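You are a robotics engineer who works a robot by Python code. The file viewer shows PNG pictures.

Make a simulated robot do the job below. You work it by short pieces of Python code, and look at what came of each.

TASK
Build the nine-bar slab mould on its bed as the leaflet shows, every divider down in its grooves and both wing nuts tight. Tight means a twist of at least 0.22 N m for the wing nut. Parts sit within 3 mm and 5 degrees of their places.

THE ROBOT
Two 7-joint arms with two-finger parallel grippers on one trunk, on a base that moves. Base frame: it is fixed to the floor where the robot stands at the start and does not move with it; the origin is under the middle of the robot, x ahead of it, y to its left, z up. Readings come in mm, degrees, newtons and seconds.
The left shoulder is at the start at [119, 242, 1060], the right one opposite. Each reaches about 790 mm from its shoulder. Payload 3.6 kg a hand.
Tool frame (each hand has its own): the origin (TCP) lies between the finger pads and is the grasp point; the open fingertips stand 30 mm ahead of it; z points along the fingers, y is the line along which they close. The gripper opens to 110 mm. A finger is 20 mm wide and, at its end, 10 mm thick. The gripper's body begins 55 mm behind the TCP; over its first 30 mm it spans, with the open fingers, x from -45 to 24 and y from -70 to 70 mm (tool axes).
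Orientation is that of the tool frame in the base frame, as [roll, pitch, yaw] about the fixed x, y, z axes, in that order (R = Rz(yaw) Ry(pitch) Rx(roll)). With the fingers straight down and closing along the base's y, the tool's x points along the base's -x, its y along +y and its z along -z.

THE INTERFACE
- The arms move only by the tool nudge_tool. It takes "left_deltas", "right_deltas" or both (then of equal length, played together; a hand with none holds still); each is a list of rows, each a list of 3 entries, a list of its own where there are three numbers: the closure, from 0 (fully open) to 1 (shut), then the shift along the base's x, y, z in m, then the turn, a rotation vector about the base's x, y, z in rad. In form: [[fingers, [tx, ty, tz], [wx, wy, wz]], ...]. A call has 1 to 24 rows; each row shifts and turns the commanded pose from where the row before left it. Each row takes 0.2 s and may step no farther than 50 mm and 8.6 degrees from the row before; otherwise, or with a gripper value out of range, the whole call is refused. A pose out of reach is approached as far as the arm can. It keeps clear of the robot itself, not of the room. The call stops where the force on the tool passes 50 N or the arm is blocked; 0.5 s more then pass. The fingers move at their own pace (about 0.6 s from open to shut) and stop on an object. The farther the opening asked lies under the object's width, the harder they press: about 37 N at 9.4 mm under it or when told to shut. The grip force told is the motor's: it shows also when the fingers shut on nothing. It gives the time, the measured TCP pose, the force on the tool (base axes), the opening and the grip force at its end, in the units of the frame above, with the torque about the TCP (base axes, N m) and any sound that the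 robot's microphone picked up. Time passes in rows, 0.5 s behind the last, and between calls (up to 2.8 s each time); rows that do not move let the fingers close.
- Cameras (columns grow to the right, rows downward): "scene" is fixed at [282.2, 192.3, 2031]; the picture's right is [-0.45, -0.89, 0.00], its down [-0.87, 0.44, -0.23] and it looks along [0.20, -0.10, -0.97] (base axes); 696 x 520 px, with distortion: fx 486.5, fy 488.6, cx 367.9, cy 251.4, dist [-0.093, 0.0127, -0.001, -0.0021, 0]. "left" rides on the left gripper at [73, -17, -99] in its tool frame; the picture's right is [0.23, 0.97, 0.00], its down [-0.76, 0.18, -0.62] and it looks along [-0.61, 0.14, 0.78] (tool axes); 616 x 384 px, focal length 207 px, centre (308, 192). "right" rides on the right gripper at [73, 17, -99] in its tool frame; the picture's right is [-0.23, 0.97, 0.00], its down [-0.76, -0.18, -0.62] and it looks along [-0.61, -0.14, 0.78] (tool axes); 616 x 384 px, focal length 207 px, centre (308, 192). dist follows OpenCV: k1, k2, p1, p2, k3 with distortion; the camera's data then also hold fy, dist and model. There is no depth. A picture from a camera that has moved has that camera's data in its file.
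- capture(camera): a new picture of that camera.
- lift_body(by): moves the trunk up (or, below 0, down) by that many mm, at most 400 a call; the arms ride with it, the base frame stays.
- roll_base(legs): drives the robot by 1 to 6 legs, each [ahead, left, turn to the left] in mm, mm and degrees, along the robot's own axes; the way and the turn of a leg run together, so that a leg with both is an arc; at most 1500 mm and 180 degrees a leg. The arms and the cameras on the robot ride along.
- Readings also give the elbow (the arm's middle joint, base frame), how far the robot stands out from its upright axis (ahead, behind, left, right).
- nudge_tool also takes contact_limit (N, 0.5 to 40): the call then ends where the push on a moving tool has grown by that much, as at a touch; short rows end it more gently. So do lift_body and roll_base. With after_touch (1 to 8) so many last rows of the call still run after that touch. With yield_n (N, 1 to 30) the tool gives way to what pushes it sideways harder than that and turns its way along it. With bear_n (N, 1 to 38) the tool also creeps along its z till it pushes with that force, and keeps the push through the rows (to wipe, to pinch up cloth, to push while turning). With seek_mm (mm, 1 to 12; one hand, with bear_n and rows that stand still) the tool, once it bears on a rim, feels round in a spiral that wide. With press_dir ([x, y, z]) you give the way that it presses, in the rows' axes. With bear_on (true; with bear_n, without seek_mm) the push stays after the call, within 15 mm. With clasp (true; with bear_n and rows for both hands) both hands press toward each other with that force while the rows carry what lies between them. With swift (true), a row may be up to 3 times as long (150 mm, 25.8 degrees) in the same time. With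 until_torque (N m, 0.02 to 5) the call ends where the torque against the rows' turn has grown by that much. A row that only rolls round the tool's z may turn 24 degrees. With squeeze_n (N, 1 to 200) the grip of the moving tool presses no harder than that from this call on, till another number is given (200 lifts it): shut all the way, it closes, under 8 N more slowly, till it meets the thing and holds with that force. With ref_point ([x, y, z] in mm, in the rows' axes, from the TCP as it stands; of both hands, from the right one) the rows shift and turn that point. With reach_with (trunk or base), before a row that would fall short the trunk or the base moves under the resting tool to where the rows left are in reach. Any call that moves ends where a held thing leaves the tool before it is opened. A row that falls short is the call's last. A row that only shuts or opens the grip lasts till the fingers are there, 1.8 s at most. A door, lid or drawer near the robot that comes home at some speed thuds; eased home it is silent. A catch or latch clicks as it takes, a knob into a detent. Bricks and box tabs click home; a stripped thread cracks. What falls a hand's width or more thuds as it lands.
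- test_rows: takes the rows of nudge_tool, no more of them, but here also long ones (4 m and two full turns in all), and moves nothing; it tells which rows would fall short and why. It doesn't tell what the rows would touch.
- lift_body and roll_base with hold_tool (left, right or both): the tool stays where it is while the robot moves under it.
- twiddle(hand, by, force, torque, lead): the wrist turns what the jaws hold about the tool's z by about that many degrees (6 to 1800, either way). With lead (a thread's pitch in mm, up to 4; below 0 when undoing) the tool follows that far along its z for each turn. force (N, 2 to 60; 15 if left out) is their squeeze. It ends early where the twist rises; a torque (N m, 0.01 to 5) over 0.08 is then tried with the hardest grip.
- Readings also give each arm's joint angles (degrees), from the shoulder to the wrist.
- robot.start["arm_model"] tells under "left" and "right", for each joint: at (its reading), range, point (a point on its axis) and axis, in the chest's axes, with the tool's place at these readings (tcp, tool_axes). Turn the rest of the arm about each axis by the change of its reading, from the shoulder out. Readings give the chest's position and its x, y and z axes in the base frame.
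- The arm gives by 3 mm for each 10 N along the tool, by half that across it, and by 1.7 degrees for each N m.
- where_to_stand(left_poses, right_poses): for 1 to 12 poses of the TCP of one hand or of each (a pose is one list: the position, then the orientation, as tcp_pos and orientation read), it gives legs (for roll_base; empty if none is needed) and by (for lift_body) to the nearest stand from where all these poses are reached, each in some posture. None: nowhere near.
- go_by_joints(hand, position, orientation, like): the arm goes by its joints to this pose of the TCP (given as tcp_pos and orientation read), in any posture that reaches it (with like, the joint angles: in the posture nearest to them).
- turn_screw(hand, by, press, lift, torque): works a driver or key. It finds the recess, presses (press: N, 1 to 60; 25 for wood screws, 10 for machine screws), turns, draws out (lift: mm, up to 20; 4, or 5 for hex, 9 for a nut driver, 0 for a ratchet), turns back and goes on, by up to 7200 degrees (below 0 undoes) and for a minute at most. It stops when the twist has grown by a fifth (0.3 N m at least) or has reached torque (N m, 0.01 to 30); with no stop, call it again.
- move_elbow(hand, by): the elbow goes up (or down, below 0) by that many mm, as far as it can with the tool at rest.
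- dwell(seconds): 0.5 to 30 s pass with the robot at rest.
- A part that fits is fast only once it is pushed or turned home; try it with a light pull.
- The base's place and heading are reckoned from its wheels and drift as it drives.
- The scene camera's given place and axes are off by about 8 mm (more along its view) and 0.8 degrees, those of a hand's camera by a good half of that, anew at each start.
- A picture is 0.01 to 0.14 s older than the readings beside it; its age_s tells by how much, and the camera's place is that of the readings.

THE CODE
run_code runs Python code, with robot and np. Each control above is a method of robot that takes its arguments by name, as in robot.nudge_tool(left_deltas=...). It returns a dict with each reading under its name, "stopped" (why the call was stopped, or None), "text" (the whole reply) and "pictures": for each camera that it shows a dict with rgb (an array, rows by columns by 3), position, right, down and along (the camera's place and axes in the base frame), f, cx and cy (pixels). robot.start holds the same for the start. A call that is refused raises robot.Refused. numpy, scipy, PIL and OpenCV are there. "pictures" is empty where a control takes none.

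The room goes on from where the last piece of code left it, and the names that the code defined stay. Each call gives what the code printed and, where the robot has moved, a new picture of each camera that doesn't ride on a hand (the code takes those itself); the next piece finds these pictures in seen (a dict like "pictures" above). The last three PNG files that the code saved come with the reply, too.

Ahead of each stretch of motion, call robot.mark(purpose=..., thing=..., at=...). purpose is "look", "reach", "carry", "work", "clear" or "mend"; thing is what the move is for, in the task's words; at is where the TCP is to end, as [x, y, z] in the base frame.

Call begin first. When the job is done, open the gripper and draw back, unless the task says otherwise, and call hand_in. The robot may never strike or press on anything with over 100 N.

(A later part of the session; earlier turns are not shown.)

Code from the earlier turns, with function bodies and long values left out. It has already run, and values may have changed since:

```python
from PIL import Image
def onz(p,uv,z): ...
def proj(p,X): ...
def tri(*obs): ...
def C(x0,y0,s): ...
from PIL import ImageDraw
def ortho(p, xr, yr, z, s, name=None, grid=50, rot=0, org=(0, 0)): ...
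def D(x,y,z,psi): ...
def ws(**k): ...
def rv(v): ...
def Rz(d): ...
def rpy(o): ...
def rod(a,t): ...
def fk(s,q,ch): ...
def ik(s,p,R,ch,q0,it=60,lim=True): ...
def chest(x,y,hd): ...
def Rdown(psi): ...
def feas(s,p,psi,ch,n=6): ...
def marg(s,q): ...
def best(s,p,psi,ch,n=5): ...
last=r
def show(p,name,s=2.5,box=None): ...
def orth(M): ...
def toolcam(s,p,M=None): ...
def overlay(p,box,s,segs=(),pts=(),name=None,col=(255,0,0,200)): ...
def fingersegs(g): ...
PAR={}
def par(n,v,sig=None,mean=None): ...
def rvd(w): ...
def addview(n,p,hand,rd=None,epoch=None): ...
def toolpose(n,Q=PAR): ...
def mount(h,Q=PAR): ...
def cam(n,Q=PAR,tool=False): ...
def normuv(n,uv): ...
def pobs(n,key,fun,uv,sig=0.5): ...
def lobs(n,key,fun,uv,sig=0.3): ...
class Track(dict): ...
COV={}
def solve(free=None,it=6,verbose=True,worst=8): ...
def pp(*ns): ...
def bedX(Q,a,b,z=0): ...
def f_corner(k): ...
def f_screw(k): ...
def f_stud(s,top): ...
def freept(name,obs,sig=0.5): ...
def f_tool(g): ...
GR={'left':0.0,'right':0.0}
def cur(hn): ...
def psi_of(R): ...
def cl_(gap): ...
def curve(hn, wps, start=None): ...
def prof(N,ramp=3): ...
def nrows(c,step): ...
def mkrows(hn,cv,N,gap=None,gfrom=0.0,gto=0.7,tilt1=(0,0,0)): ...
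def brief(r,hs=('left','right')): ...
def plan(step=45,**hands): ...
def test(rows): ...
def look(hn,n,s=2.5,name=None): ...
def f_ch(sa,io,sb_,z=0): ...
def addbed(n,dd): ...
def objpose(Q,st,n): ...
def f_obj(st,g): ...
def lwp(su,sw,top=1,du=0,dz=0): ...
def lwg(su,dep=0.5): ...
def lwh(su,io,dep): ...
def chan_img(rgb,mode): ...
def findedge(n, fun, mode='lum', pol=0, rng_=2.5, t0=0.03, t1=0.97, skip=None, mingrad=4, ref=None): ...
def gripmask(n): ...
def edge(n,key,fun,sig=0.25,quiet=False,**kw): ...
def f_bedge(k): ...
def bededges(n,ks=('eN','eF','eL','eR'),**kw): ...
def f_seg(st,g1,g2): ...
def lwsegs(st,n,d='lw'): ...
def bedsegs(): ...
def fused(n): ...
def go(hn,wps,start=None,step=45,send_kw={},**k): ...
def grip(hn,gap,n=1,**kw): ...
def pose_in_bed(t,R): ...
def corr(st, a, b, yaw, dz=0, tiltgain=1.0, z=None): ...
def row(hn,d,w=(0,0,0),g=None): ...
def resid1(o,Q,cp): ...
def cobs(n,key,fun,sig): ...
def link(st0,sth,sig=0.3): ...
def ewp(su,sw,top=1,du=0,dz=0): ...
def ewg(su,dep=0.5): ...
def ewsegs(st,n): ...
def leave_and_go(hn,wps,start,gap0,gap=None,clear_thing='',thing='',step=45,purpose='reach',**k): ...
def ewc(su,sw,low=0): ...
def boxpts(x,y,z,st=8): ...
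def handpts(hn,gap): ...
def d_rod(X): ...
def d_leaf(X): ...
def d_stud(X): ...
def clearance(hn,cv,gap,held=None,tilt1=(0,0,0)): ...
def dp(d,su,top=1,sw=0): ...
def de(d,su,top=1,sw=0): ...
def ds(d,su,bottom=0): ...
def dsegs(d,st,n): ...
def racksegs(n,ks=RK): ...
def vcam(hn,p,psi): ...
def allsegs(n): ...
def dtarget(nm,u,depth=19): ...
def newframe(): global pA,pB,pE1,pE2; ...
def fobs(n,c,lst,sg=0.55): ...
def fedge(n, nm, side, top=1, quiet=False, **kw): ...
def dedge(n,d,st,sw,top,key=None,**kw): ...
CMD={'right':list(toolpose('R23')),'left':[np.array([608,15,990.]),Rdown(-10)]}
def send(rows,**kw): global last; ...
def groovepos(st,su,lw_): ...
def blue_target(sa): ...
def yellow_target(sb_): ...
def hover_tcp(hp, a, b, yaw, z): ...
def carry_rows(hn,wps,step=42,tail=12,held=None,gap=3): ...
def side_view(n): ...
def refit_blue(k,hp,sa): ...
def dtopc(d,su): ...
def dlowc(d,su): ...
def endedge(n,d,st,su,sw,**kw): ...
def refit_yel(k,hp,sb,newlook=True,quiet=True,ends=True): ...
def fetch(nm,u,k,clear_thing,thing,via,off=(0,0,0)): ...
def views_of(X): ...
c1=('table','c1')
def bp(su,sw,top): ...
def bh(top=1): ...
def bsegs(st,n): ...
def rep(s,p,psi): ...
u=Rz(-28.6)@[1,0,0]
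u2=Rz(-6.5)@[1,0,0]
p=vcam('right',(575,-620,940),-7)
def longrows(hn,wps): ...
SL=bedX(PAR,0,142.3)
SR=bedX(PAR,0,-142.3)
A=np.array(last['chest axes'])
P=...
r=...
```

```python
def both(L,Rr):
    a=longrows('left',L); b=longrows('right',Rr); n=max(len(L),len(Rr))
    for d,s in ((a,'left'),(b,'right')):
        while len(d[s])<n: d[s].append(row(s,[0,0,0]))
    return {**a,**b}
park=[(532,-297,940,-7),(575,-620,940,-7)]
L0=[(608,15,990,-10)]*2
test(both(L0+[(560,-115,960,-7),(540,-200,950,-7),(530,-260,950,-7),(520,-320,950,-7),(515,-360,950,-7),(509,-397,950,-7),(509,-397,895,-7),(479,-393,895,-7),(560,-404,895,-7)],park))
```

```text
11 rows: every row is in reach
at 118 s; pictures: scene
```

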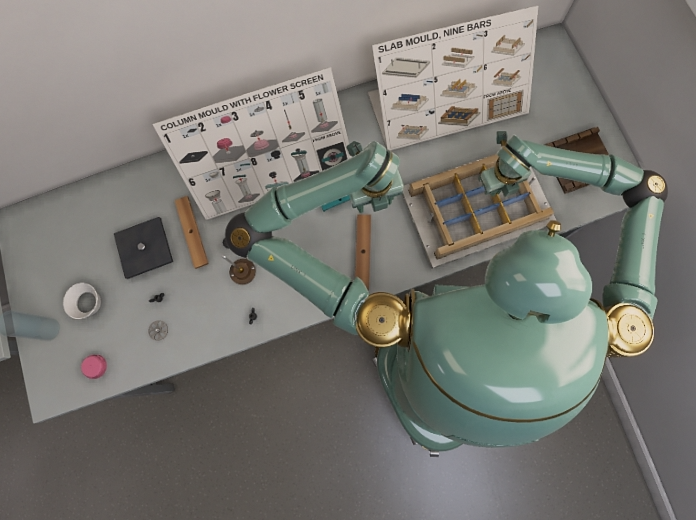

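```python
def chest_l(dz):
    th=15.95-0.048*dz; ah=97.1-0.4*dz
    return (np.array([137.4,-20.9,1067.5+dz])+Rz(-30.5)@[ah,0,0],Rz(-30.6)@rvd([0,th,0]))
def best2(s,p,psi,ch,n=10):
    o=[(min(marg(s,q)[:6]),q,e) for q,e in feas(s,p,psi,ch,n) if e[2]>1020 and q[0]>30]
    return max(o,key=lambda t:t[0]) if o else None
for dz in (0,60,100,140):
    print('lift',dz); chl=chest_l(dz)
    for k,p,ps in (('b1 u30',(581,59,833),-28.6),('b1 u-30',(528,88,833),-28.6),('b1 u0 hi',(555,73,930),-28.6),('SL',(545,-115,900),-7),('SR',(509,-397,895),-7),('SR-30',(479,-393,895),-7),('b2',(780,456,833),-6.5),('n1',(528,391,832),-33),('n1 hi',(528,391,950),-33),('n2',(675,587,832),0)):
        b=best2('left',np.array(p,float),ps,chl); print('  ',k,None if b is None else (round(b[0]),b[1].round().tolist(),b[2].round().tolist()))
```

```text
lift 0
   b1 u30 None
   b1 u-30 None
   b1 u0 hi None
   SL (14, [104.0, 38.0, -82.0, 130.0, -127.0, 119.0, 75.0], [673.0, 142.0, 1056.0])
   SR (9, [109.0, -14.0, -90.0, 61.0, -122.0, 110.0, 63.0], [560.0, -112.0, 1080.0])
   SR-30 (8, [110.0, -15.0, -90.0, 66.0, -122.0, 110.0, 69.0], [557.0, -114.0, 1081.0])
   b2 (47, [79.0, 100.0, -79.0, 66.0, -107.0, 93.0, -38.0], [500.0, 408.0, 1080.0])
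   n1 (1, [85.0, 146.0, -97.0, 128.0, -109.0, 76.0, -43.0], [267.0, 416.0, 1145.0])
   n1 hi (2, [114.0, 145.0, -74.0, 127.0, -139.0, 143.0, -76.0], [260.0, 424.0, 1036.0])
   n2 (36, [64.0, 111.0, -91.0, 56.0, -75.0, 79.0, -55.0], [459.0, 420.0, 1118.0])
lift 60
   b1 u30 (7, [112.0, 72.0, -124.0, 137.0, -132.0, 84.0, 45.0], [589.0, 329.0, 1126.0])
   b1 u-30 None
   b1 u0 hi None
   SL (19, [97.0, 38.0, -90.0, 125.0, -131.0, 108.0, 76.0], [652.0, 154.0, 1097.0])
   SR (6, [97.0, -17.0, -89.0, 52.0, -130.0, 107.0, 58.0], [528.0, -108.0, 1096.0])
   SR-30 (6, [100.0, -17.0, -93.0, 58.0, -125.0, 104.0, 66.0], [529.0, -108.0, 1104.0])
   b2 (55, [77.0, 92.0, -89.0, 59.0, -99.0, 82.0, -36.0], [511.0, 402.0, 1117.0])
   n1 (16, [54.0, 131.0, -98.0, 125.0, -97.0, 40.0, -23.0], [364.0, 422.0, 1259.0])
   n1 hi (4, [124.0, 143.0, -89.0, 129.0, -151.0, 143.0, -75.0], [259.0, 432.0, 1042.0])
   n2 (39, [82.0, 104.0, -108.0, 51.0, -81.0, 76.0, -52.0], [457.0, 431.0, 1131.0])
lift 100
   b1 u30 (13, [76.0, 71.0, -93.0, 131.0, -141.0, 90.0, 38.0], [571.0, 336.0, 1108.0])
   b1 u-30 (2, [107.0, 73.0, -134.0, 142.0, -143.0, 78.0, 55.0], [572.0, 342.0, 1155.0])
   b1 u0 hi (1, [117.0, 77.0, -118.0, 143.0, -127.0, 95.0, 39.0], [560.0, 357.0, 1176.0])
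   SL (24, [107.0, 35.0, -111.0, 120.0, -120.0, 85.0, 84.0], [639.0, 143.0, 1182.0])
   SR (3, [90.0, -20.0, -89.0, 42.0, -132.0, 103.0, 54.0], [497.0, -109.0, 1112.0])
   SR-30 (4, [90.0, -19.0, -90.0, 50.0, -133.0, 104.0, 60.0], [501.0, -105.0, 1109.0])
   b2 (49, [60.0, 86.0, -78.0, 51.0, -95.0, 77.0, -36.0], [520.0, 392.0, 1134.0])
   n1 (23, [59.0, 123.0, -104.0, 121.0, -107.0, 42.0, -15.0], [368.0, 445.0, 1257.0])
   n1 hi (7, [94.0, 140.0, -94.0, 128.0, -120.0, 96.0, -44.0], [249.0, 451.0, 1189.0])
   n2 (29, [77.0, 96.0, -118.0, 44.0, -65.0, 69.0, -54.0], [476.0, 423.0, 1154.0])
lift 140
   b1 u30 (21, [95.0, 63.0, -124.0, 123.0, -134.0, 71.0, 49.0], [587.0, 304.0, 1177.0])
   b1 u-30 (10, [79.0, 71.0, -112.0, 134.0, -147.0, 79.0, 51.0], [556.0, 346.0, 1152.0])
   b1 u0 hi (6, [122.0, 70.0, -136.0, 138.0, -127.0, 81.0, 47.0], [565.0, 339.0, 1234.0])
   SL (30, [92.0, 35.0, -104.0, 114.0, -130.0, 91.0, 78.0], [623.0, 153.0, 1165.0])
   SR None
   SR-30 (0, [85.0, -23.0, -93.0, 38.0, -130.0, 97.0, 56.0], [465.0, -108.0, 1134.0])
   b2 (38, [69.0, 77.0, -100.0, 40.0, -82.0, 72.0, -40.0], [535.0, 371.0, 1151.0])
   n1 (28, [40.0, 113.0, -97.0, 116.0, -107.0, 29.0, -2.0], [418.0, 440.0, 1286.0])
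   n1 hi (14, [50.0, 133.0, -88.0, 126.0, -94.0, 50.0, -25.0], [332.0, 434.0, 1349.0])
   n2 (16, [68.0, 85.0, -131.0, 33.0, -39.0, 65.0, -61.0], [498.0, 405.0, 1162.0])
at 118 s; pictures: none, as the robot has not moved
```

```python
t0=CMD['right'][0].copy(); s0=psi_of(CMD['right'][1])
gg=GR['right']; GR['right']=cl_(18)
cv=curve('right',[(t0[0],t0[1],915,s0),(t0[0]+3,-335,942,s0),(545,-430,950,-8),(575,-612,945,-12)],CMD['right']); clearance('right',cv,30)
rows=[row('right',[0,0,0])]+mkrows('right',cv,nrows(cv[1],45),gap=70,gfrom=0.35,gto=0.9); GR['right']=gg
r=test({'right':rows})
if 'every row' in r['text']:
    robot.mark(purpose='clear',thing='yellow cross divider',at=[575,-612,945])
    r=send({'right':rows[:1]}); r=send({'right':rows[1:]})
    look('right','R42'); look('left','L42')
    show(cam('R42'),'a.png',2.6); show(cam('L42'),'c.png',5,(370,40,616,280))
```

```text
{'rod': (599, [530.0, -296.0, 877.0, -7.0]), 'leaf': (163, [565.0, -555.0, 948.0, -10.0]), 'stud': (34, [537.0, -369.0, 947.0, -7.0])}
12 rows: every row is in reach
t 118.8 stopped: None
right [532.1, -298.2, 874.9] [179.9, 0.2, -7.0] F [-0.7, 0.6, -0.1] T [-0.03, 0.01, 0.0] gap 17.8 0.0 
     q [105.7, 19.7, -89.0, 103.4, -125.9, 111.1, 24.1] elb [337.2, -509.2, 1061.3]
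  | right joints allow a turn about the tool's z of: [170.0, -200.0]
chest [221.2, -70.3, 1067.5] [137.4, -20.9, -30.5]
right meas-cmd [ 1.9 -2.3 -2.5] [-0.07, 0.21, -0.01]
t 121.6 stopped: None
right [576.7, -613.9, 944.4] [-180.0, 0.1, -12.2] F [-0.2, 0.0, 0.4] T [0.0, 0.01, -0.01] gap 69.8 0.0 
     q [117.3, 27.7, -100.0, 49.0, -117.0, 114.2, -35.4] elb [299.3, -535.0, 1116.3]
  | right joints allow a turn about the tool's z of: [220.0, -140.0]
chest [221.3, -70.5, 1067.5] [137.4, -20.9, -30.5]
right meas-cmd [ 1.7 -1.9 -0.6] [0.02, 0.1, -0.2]
at 122 s; pictures: scene, a.png, c.png
```

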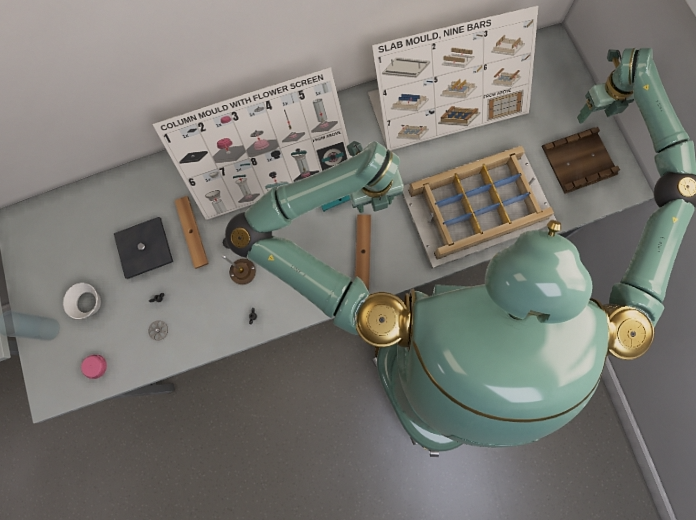

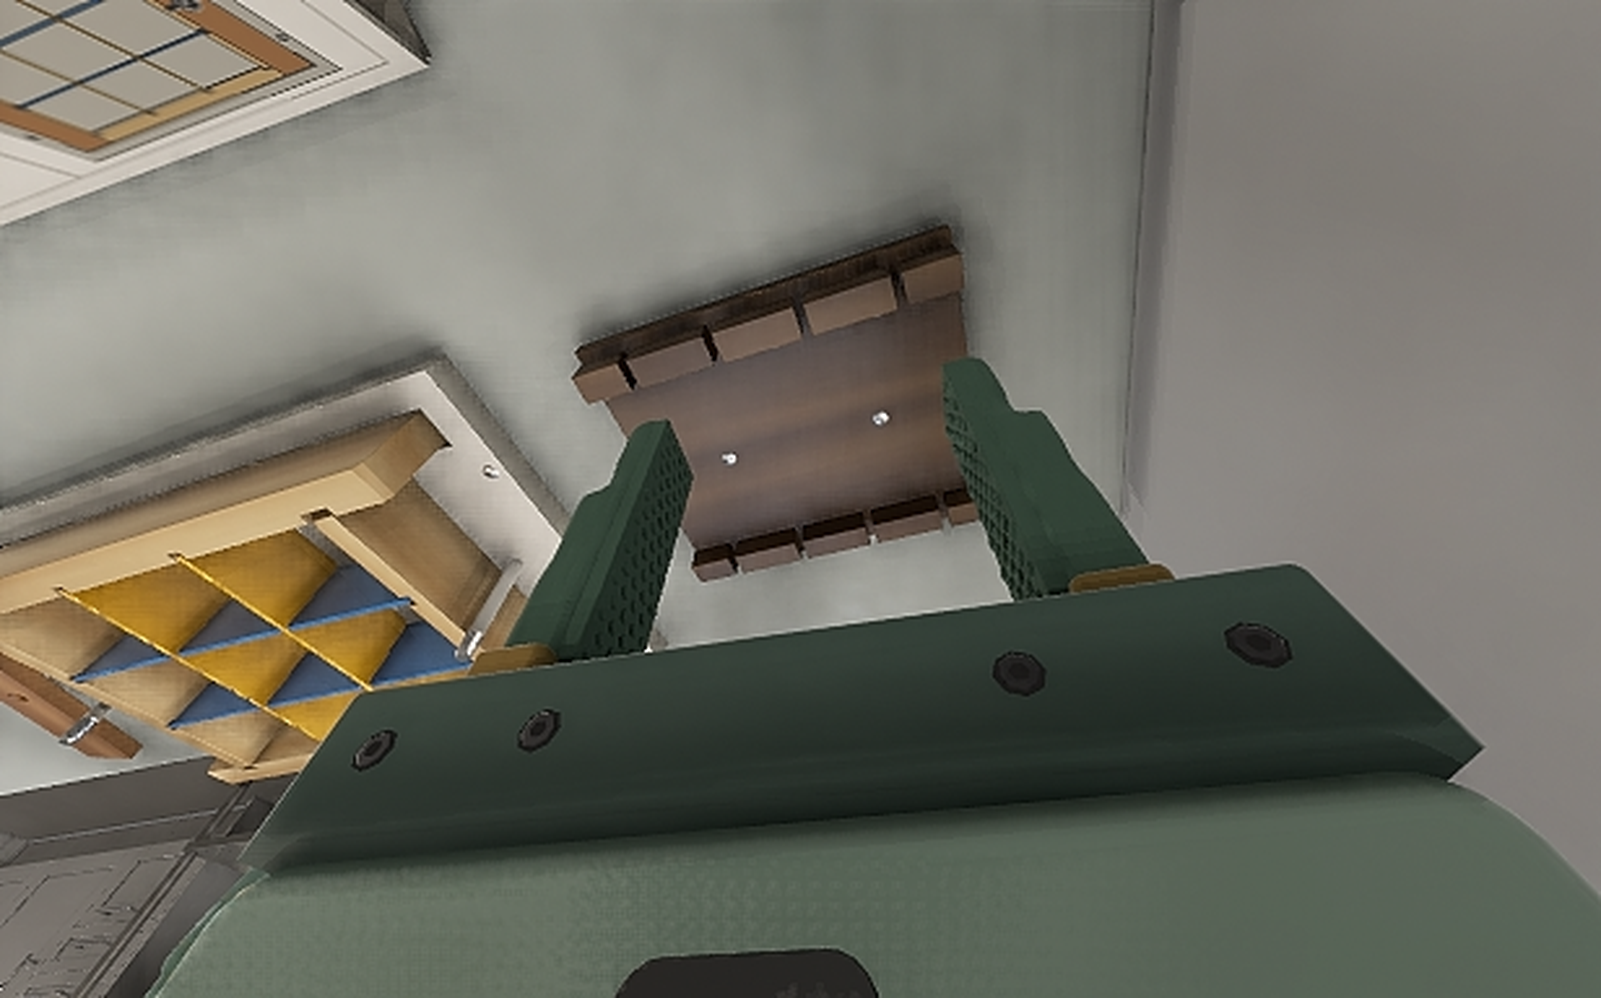

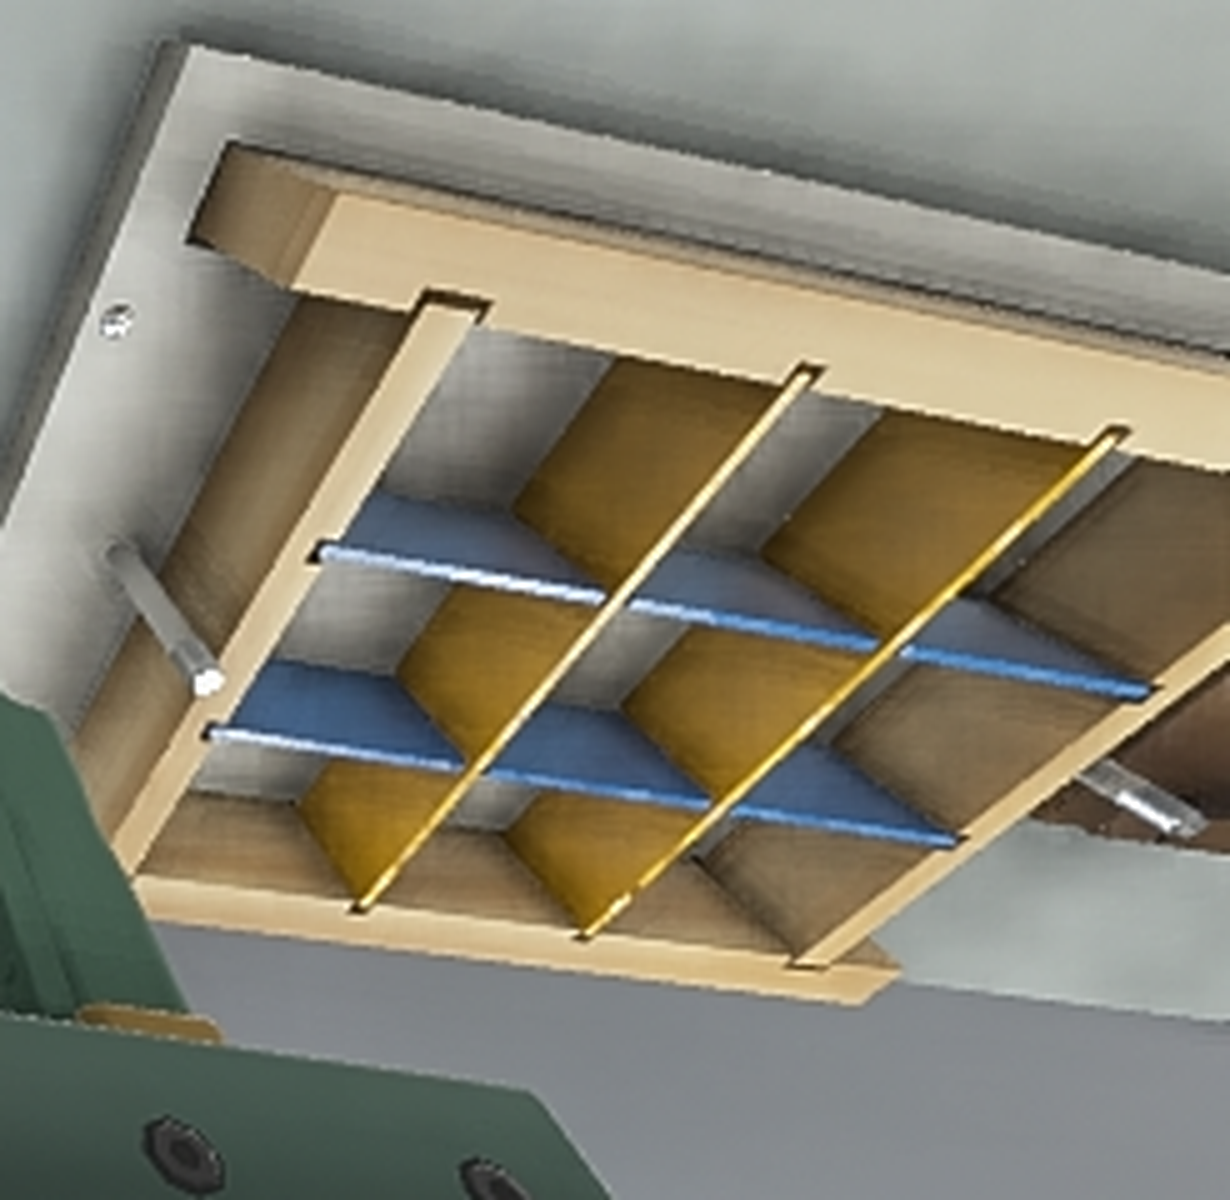

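```python
print(PAR['stud'],COV['stud'])
par('sL',[0,142.3,62.8],[3,3,3]); par('sR',[0,-142.3,62.8],[3,3,3]); par('srad',[4.0],[1])
def studsegs(nm,r=4,zs=None):
    a,b,h=PAR[nm]; th=np.linspace(0,2*np.pi,17); o=[]
    for z in (zs or (h,h-12,0)):
        X=np.array([bedX(PAR,a+r*np.cos(t),b+r*np.sin(t),z) for t in th]); o+=[X[i:i+2] for i in range(16)]
    return o+[np.array([bedX(PAR,a,b,0),bedX(PAR,a,b,h)])]
def montage(items,name,s=12,w=44,h=40,cols=3):
    ims=[]; boxes=[]
    for n,X,segs in items:
        uv=proj(cam(n),X)[0].round().astype(int); box=(uv[0]-w//2,uv[1]-h//2,uv[0]+w//2,uv[1]+h//2); boxes.append(box)
        im=overlay(cam(n),box,s,segs,col=(255,0,0,140)); ImageDraw.Draw(im).text((3,3),n+' %d %d'%box[:2],fill=(255,255,0)); ims.append(im)
    rows_=int(np.ceil(len(ims)/cols)); M=Image.new('RGB',(cols*w*s,rows_*h*s))
    for i,im in enumerate(ims): M.paste(im,((i%cols)*w*s,(i//cols)*h*s))
    M.save(name); return boxes
vl=['R35','R37','R41','L42','L15','L16']; vr=['R35','R40','R41','R33','L42','R31']
bxl=montage([(n,bedX(PAR,0,142.3,55),studsegs('sL')) for n in vl],'a.png')
bxr=montage([(n,bedX(PAR,0,-142.3,55),studsegs('sR')) for n in vr],'b.png')
print(bxl,bxr)
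```

```text
[142.2  63. ] [0.2 0.2]
[(np.int64(174), np.int64(164), np.int64(218), np.int64(204)), (np.int64(145), np.int64(207), np.int64(189), np.int64(247)), (np.int64(52), np.int64(219), np.int64(96), np.int64(259)), (np.int64(386), np.int64(152), np.int64(430), np.int64(192)), (np.int64(257), np.int64(141), np.int64(301), np.int64(181)), (np.int64(243), np.int64(184), np.int64(287), np.int64(224))] [(np.int64(550), np.int64(89), np.int64(594), np.int64(129)), (np.int64(424), np.int64(109), np.int64(468), np.int64(149)), (np.int64(473), np.int64(148), np.int64(517), np.int64(188)), (np.int64(89), np.int64(250), np.int64(133), np.int64(290)), (np.int64(579), np.int64(181), np.int64(623), np.int64(221)), (np.int64(202), np.int64(-3), np.int64(246), np.int64(37))]
at 122 s; pictures: a.png, b.png
```

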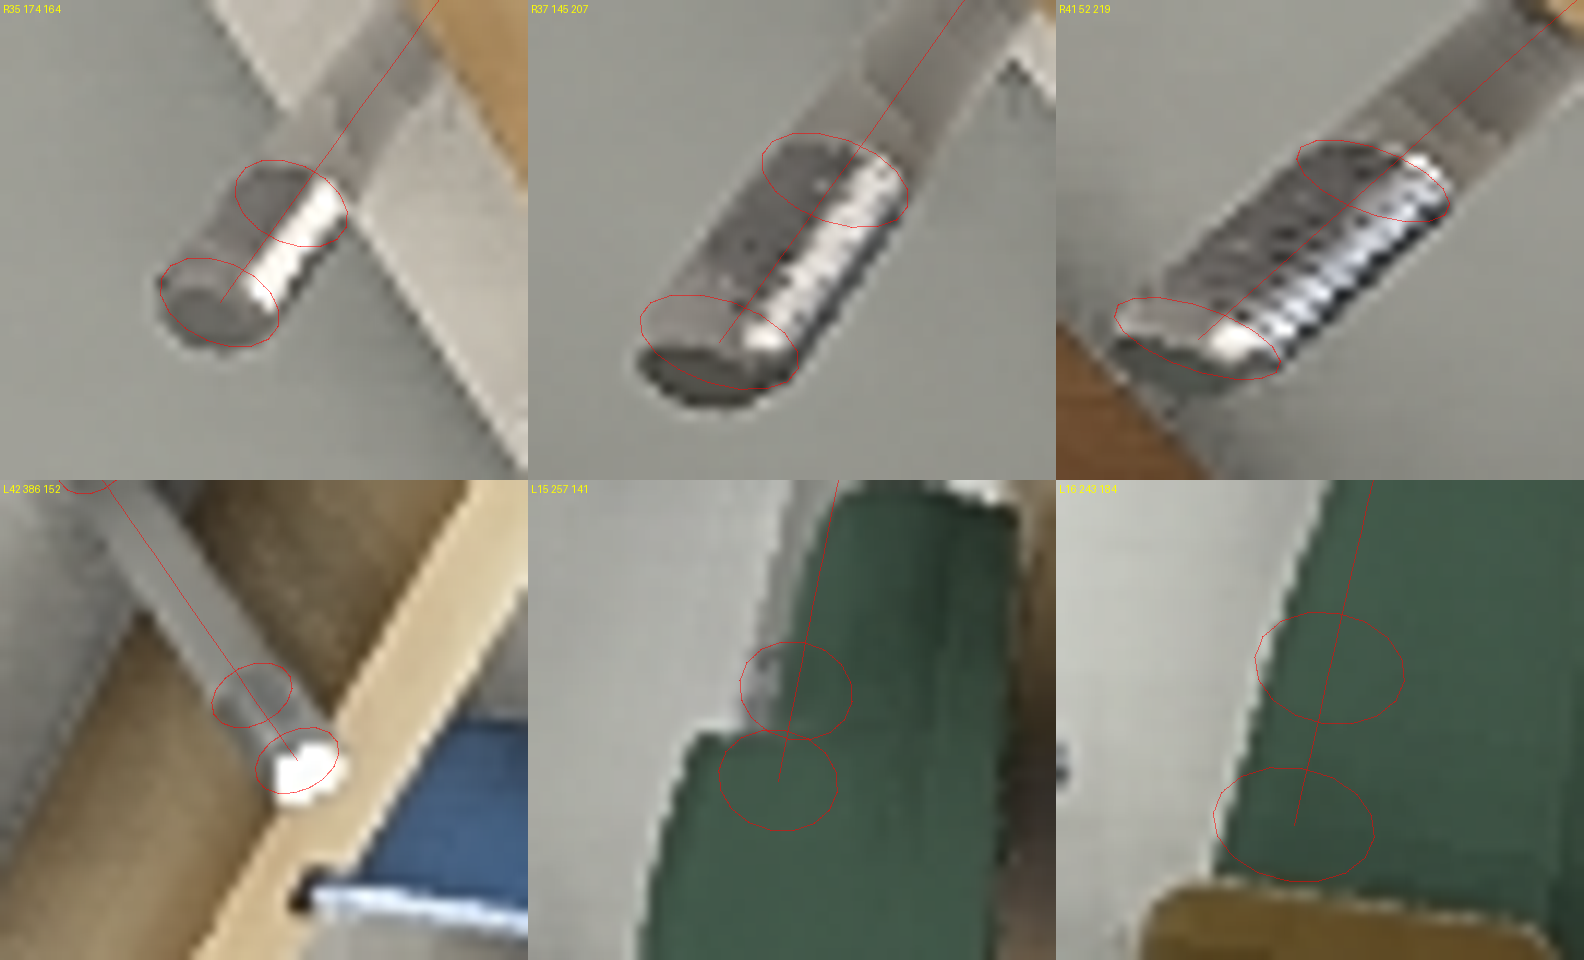

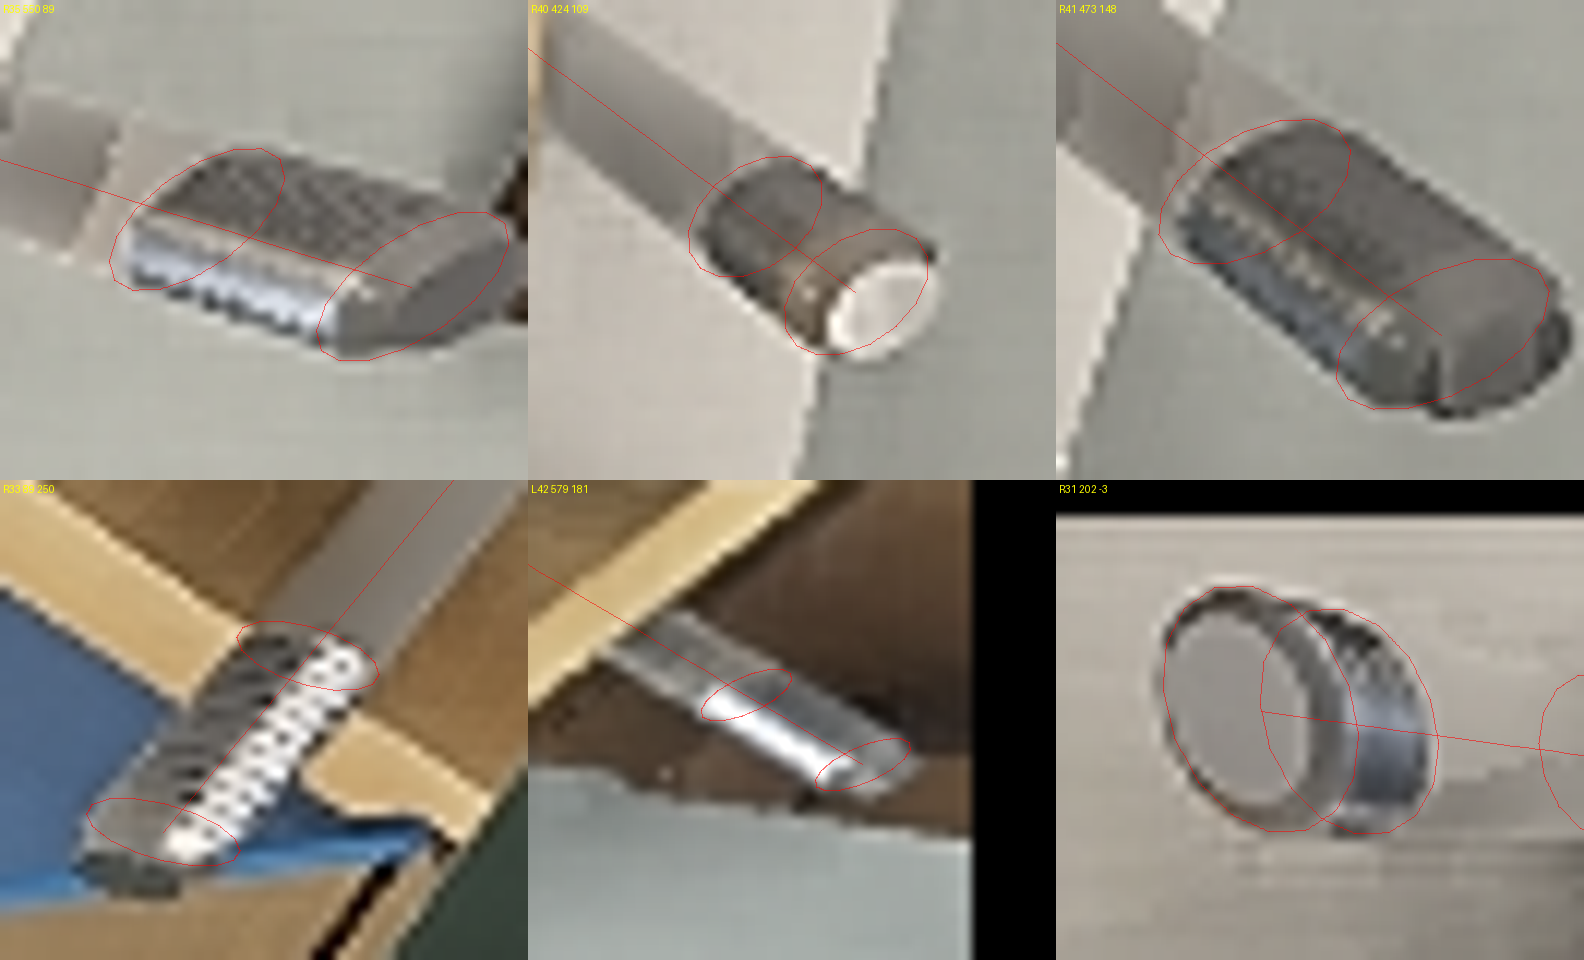

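```python
def fs(nm): return lambda Q,n:bedX(Q,*Q[nm])
def mo(boxes,i,uv,s=12,w=44,h=40,cols=3): return np.array(boxes[i][:2],float)+(np.array(uv,float)-[(i%cols)*w*s,(i//cols)*h*s])/s
for i,uv in ((0,(213,316)),(1,(710,377)),(2,(1186,366)),(3,(308,773))): pobs(vl[i],'sLtop',fs('sL'),mo(bxl,i,uv),0.4)
for i,uv in ((0,(455,302)),(1,(880,312)),(2,(1497,362)),(3,(130,873)),(5,(1236,707))): pobs(vr[i],'sRtop',fs('sR'),mo(bxr,i,uv),0.4)
side_view('L42')
solve(verbose=False,it=3); print(PAR['sL'],PAR['sR'],COV['sL'],COV['sR'],PAR['lw'],PAR['bed'],PAR['table'])
uu=52; g=np.r_[PAR['c1'][:2]+u[:2]*uu,PAR['table'][0]+31.5]; ps=PAR['c1'][2]; print(g,ps)
rows=carry_rows('left',[(g[0]+3,g[1]-3,925,ps),(g[0],g[1],g[2]+8,ps)],gap=56)
r=test(rows)
if 'every row' in r['text']:
    robot.mark(purpose='reach',thing='clamp bar',at=g.round().tolist()); r=send(rows)
    look('left','L43')
    overlay(cam('L43'),(200,0,440,260),5,bsegs(c1,None),name='a.png')
```

```text
L42 eF pts 285/285 sd 0.20 off [0.0, -0.02]
L42 eL pts 157/226 sd 0.20 off [0.05, -0.0]
[ -0.3 141.9  64.6] [   0.1 -142.4   65.2] [0.3 0.3 0.3] [0.2 0.2 0.2] [159.7   9.   50.   39.5 115.2 131.    5. ] [ 527.  -256.   819.5   -7.1] [802.1]
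[600.1  48.4 833.6] -28.616704032099676
{'rod': (238, [600.0, 48.0, 861.0, -29.0]), 'leaf': (121, [600.0, 48.0, 855.0, -29.0]), 'stud': (96, [600.0, 48.0, 855.0, -29.0])}
11 rows: every row is in reach
t 124.3 stopped: None
left [599.5, 48.5, 842.2] [-179.8, 0.0, -28.6] F [0.2, 0.3, -1.1] T [-0.01, 0.02, 0.01] gap 56.1 0.1 
     q [92.9, 77.3, -83.4, 141.6, -130.9, 107.4, 32.0] elb [595.1, 335.5, 1045.4]
  | left joints allow a turn about the tool's z of: [210.0, -140.0]
chest [221.3, -70.4, 1067.5] [137.4, -20.9, -30.5]
left meas-cmd [-0.6  0.1  0.6] [0.18, -0.1, 0.02]
at 124 s; pictures: scene, a.png
```

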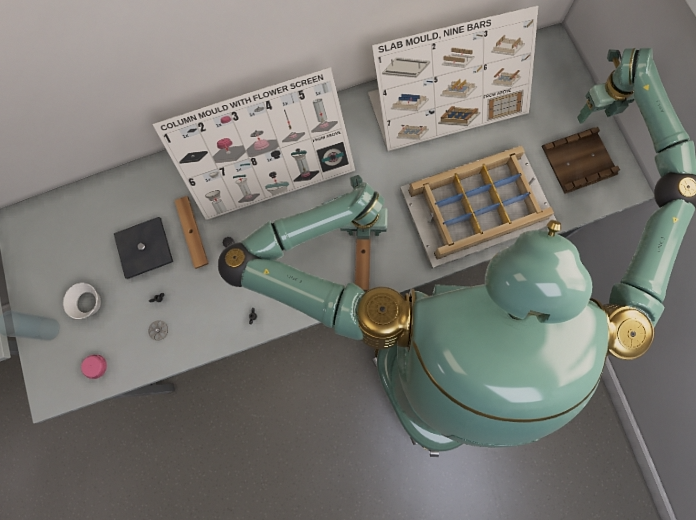

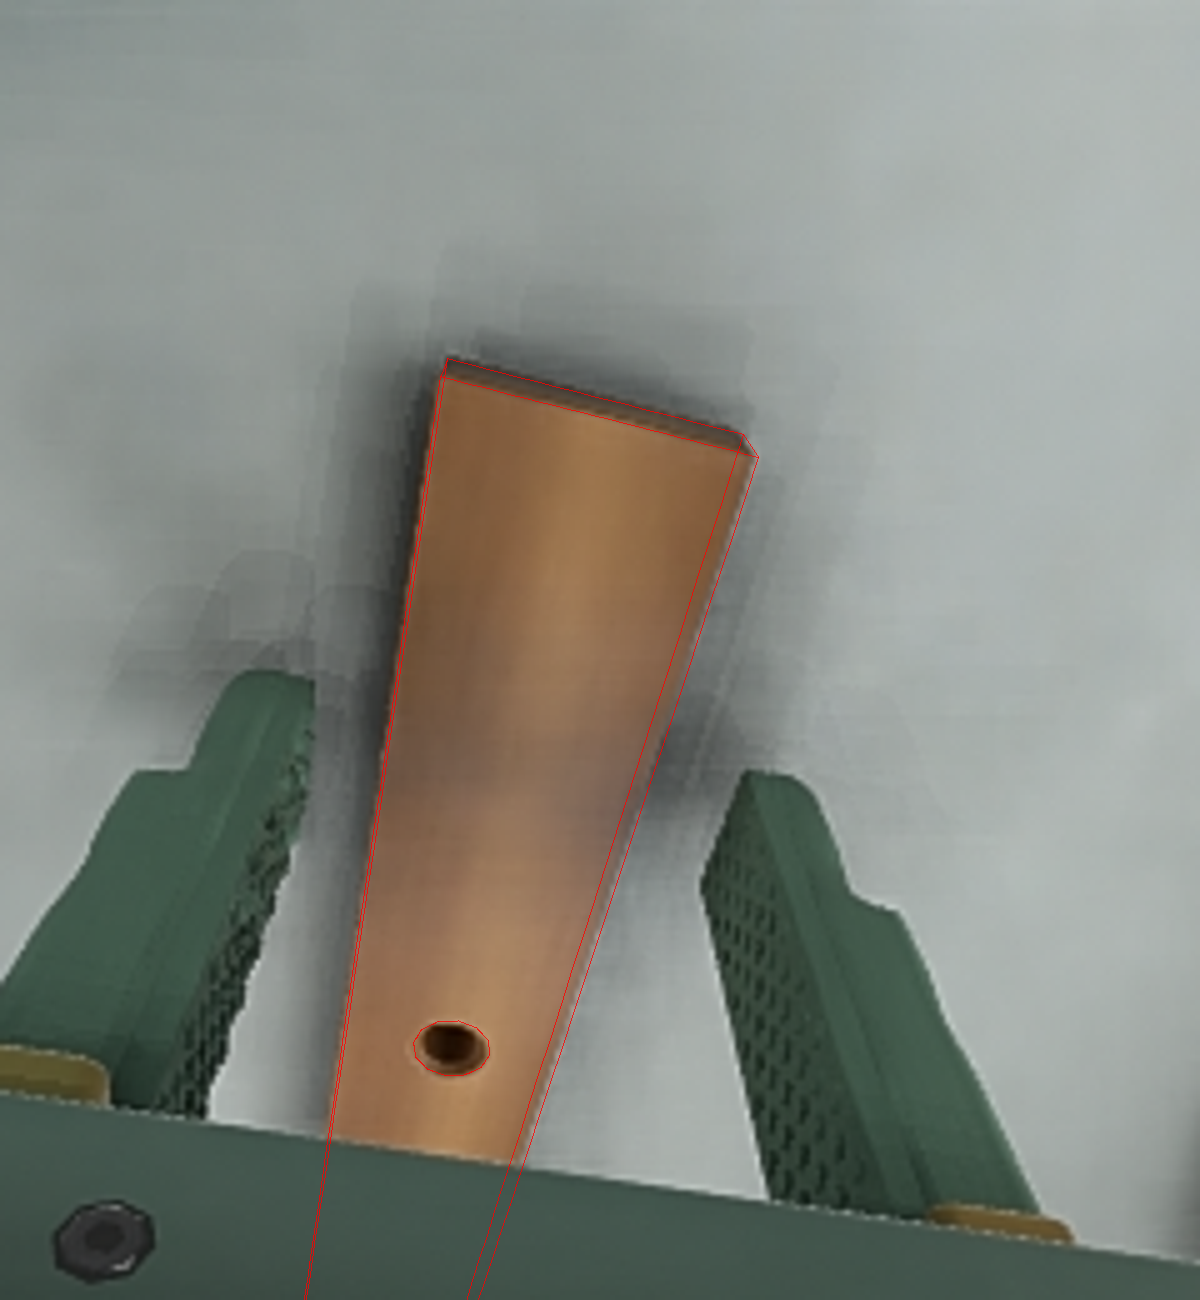

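```python
def bedge(n,st,sw,top=1,**kw):
    R=objpose(PAR,st,None)[1]
    edge(n,'%s_%d_%d'%(st[1],sw,top),f_seg(st,bp(-1,sw,top),bp(1,sw,top)),mode='wood',ref=R@[0,-sw,0.],**kw)
cc=C(200,0,5)
for k,g_,uv in [('fl',bp(1,1,1),(441,377)),('fr',bp(1,-1,1),(756,456)),('h',bh(),(451,1048))]: pobs('L43','c1'+k,f_obj(c1,g_),cc(*uv),0.4)
bedge('L43',c1,1,t0=0.45,t1=0.97); bedge('L43',c1,-1,t0=0.45,t1=0.97)
solve(verbose=False,it=3); t,R=objpose(PAR,c1,None); tt,Rt=toolpose('L43'); e=Rt.T@(t-tt); print(e,psi_of(R)-psi_of(Rt),PAR['bar'])
dz=-(e[2]-31.6); d=Rt@[0,e[1],0]; d[2]=dz; print(d)
r=send({'left':[row('left',d*0.6,g=50),row('left',d*0.4,g=46)]},contact_limit=8)
if not r['stopped']:
    r=grip('left',24)
    look('left','L44'); tt,Rt=toolpose('L44'); h=Rt.T@(t-tt); print(h)
    par('hc1',[h[0],0,h[2],0,0,0],[2,0.3,1,0.4,0.6,0.6]); hc44=('hand','hc1','L44'); link(c1,hc44)
    bedge('L44',hc44,1,t0=0.8,t1=0.97); bedge('L44',hc44,-1,t0=0.8,t1=0.97); solve(verbose=False,it=3); print(PAR['hc1'])
    overlay(cam('L44'),(200,0,440,260),5,bsegs(hc44,None),name='a.png')
```

```text
L43 c1_1_1 pts 185/185 sd 0.22 off [-0.52, -0.56]
L43 c1_-1_1 pts 179/179 sd 0.20 off [-0.89, -0.81]
[-52.   -1.3  39.8] -0.16338656912531135 [98.6 18.1 10.8  6.5]
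[ 0.6  1.1 -8.2]
t 125.1 stopped: None
left [600.2, 49.4, 833.3] [-179.9, 0.1, -28.7] F [-0.5, -0.7, -0.3] T [0.0, 0.0, -0.01] gap 46.2 0.2 
     q [91.7, 77.7, -84.1, 141.3, -131.7, 106.0, 32.1] elb [592.7, 338.0, 1041.4]
  | left joints allow a turn about the tool's z of: [210.0, -140.0]
chest [221.2, -70.4, 1067.5] [137.4, -20.9, -30.5]
left meas-cmd [-0.5 -0.1 -0.1] [0.14, 0.04, -0.08]
t 125.7 stopped: None
left [600.8, 49.5, 833.4] [-179.9, -0.1, -28.6] F [-0.5, 0.0, 0.3] T [0.0, -0.03, -0.02] gap 35.0 36.9 
     q [91.6, 77.8, -84.0, 141.3, -131.8, 105.9, 32.1] elb [592.7, 338.0, 1041.4]
  | left joints allow a turn about the tool's z of: [210.0, -140.0]
chest [221.3, -70.4, 1067.5] [137.4, -20.9, -30.5]
left meas-cmd [0.1 0.  0. ] [0.04, -0.14, 0.02]
[-52.2   0.6  31.4]
L44 hc1_1_1 pts 69/82 sd 0.20 off [0.04, -0.16]
L44 hc1_-1_1 pts 66/79 sd 0.20 off [0.08, -0.05]
[-52.2   0.   31.3   0.1   0.    0. ]
at 126 s; pictures: scene, a.png
```

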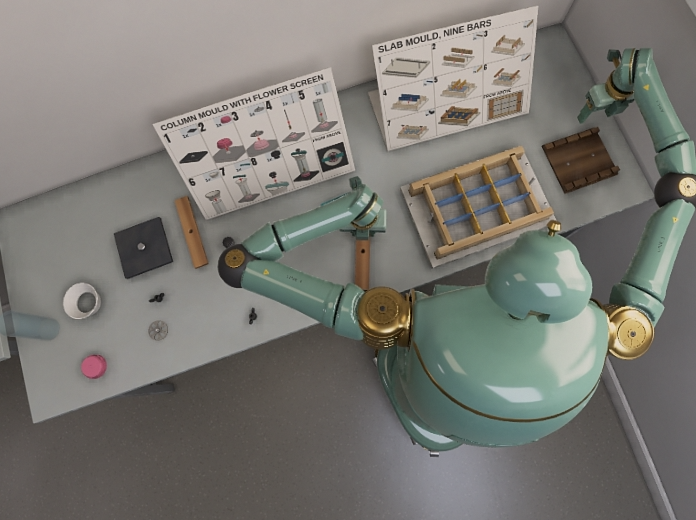

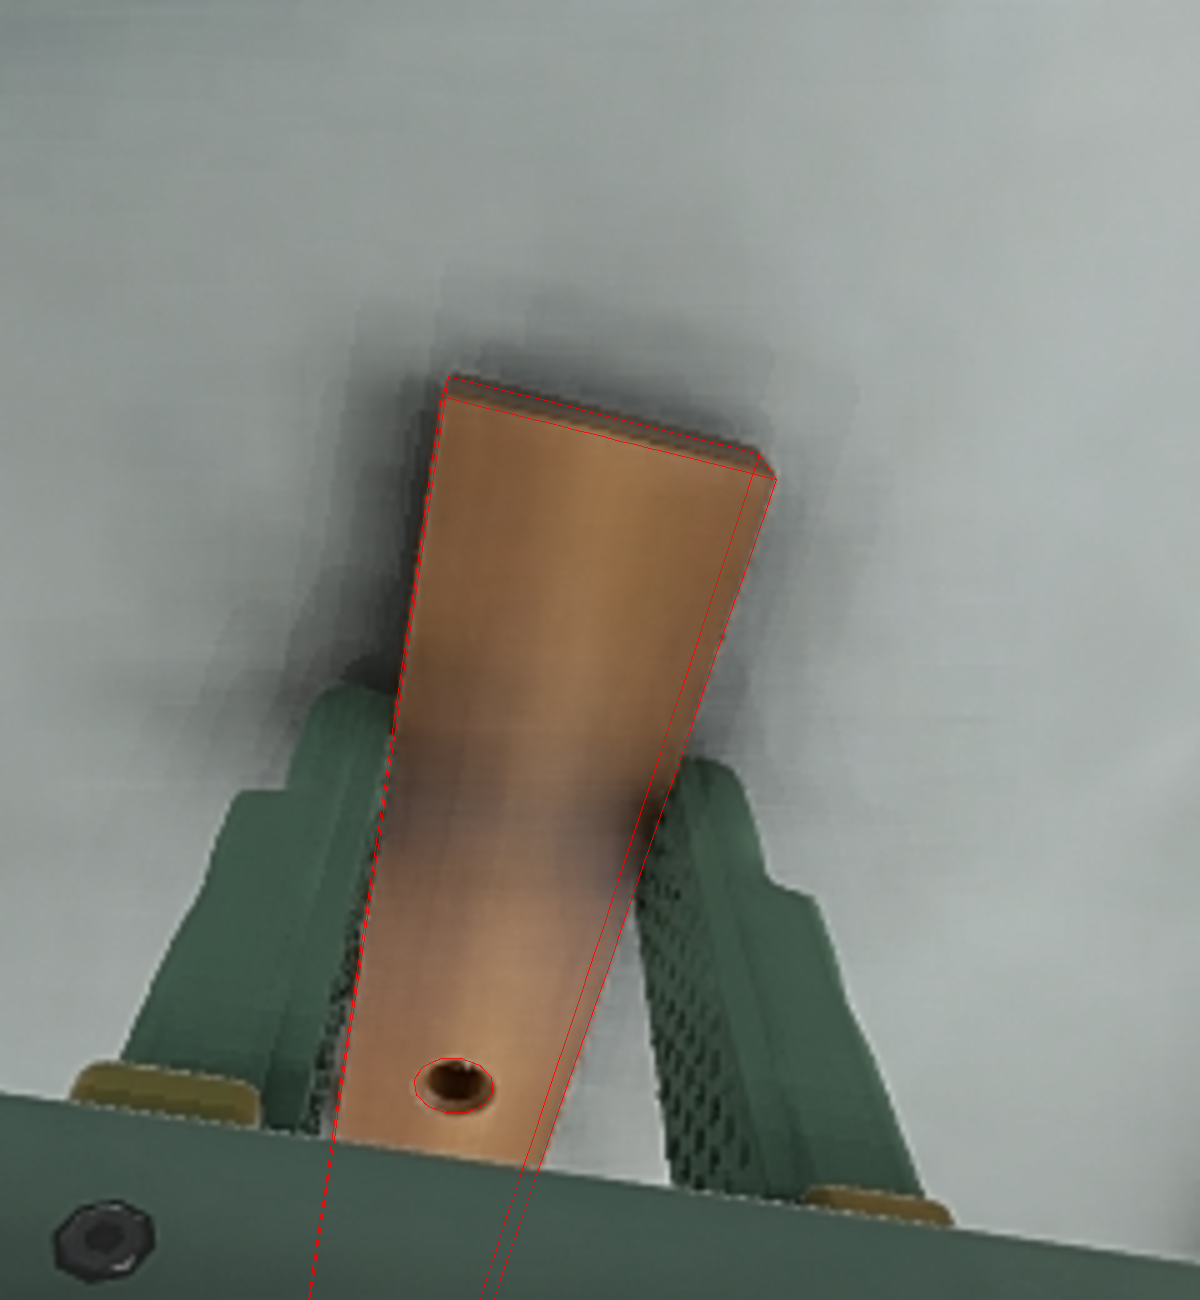

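```python
cc=C(200,0,5)
for k,g_,uv in [('fl',bp(1,1,1),(443,397)),('fr',bp(1,-1,1),(775,478)),('h',bh(),(456,1086))]: pobs('L44','c1'+k,f_obj(hc44,g_),cc(*uv),0.4)
solve(verbose=False,it=2); print(PAR['hc1'])
g,ps=hover_tcp(PAR['hc1'],PAR['sL'][0],PAR['sL'][1],0,72); print(g,ps)
t0=CMD['left'][0]; s0=psi_of(CMD['left'][1]); heldC=((-151,47),(-18,18),(20,32))
rows=carry_rows('left',[(t0[0]+1,t0[1]-1,865,s0),(t0[0]+3,t0[1]-22,920,s0+4),(g[0]+3,g[1]+55,945,ps-4),(g[0],g[1],g[2],ps)],held=heldC,gap=36)
r=test(rows)
if 'every row' in r['text']:
    robot.mark(purpose='carry',thing='clamp bar',at=g.round().tolist()); r=send(rows)
    look('left','L45'); look('right','R45'); hc45=('hand','hc1','L45')
    overlay(cam('L45'),(0,0,616,384),2.6,bsegs(hc45,None)+allsegs('L45')+studsegs('sL')+studsegs('sR'),name='b.png')
    overlay(cam('L45'),(200,0,440,260),5,bsegs(hc45,None)+studsegs('sL'),name='a.png')
    overlay(cam('R45'),(0,200,130,330),9,bsegs(hc45,None)+studsegs('sL'),name='c.png')
```

```text
[-52.1   0.2  31.4   0.2   0.1  -0. ]
[ 596.1 -121.6  922.8] -7.286266618576227
{'rod': (237, [601.0, 49.0, 836.0, -29.0]), 'leaf': (107, [601.0, 49.0, 833.0, -29.0]), 'stud': (18, [596.0, -120.0, 936.0, -7.0])}
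12 rows: every row is in reach
t 128.6 stopped: None
left [595.9, -122.6, 922.1] [180.0, 0.0, -7.1] F [0.3, -0.3, -1.3] T [0.0, -0.01, -0.02] gap 35.0 37.3 
     q [104.4, 40.2, -78.1, 121.0, -128.9, 124.4, 60.9] elb [674.0, 149.9, 1062.6]
  | left joints allow a turn about the tool's z of: [240.0, -130.0]
chest [221.3, -70.5, 1067.5] [137.4, -20.9, -30.5]
left meas-cmd [-0.2 -1.  -0.7] [0.0, -0.0, 0.19]
at 129 s; pictures: scene, b.png, a.png, c.png
```

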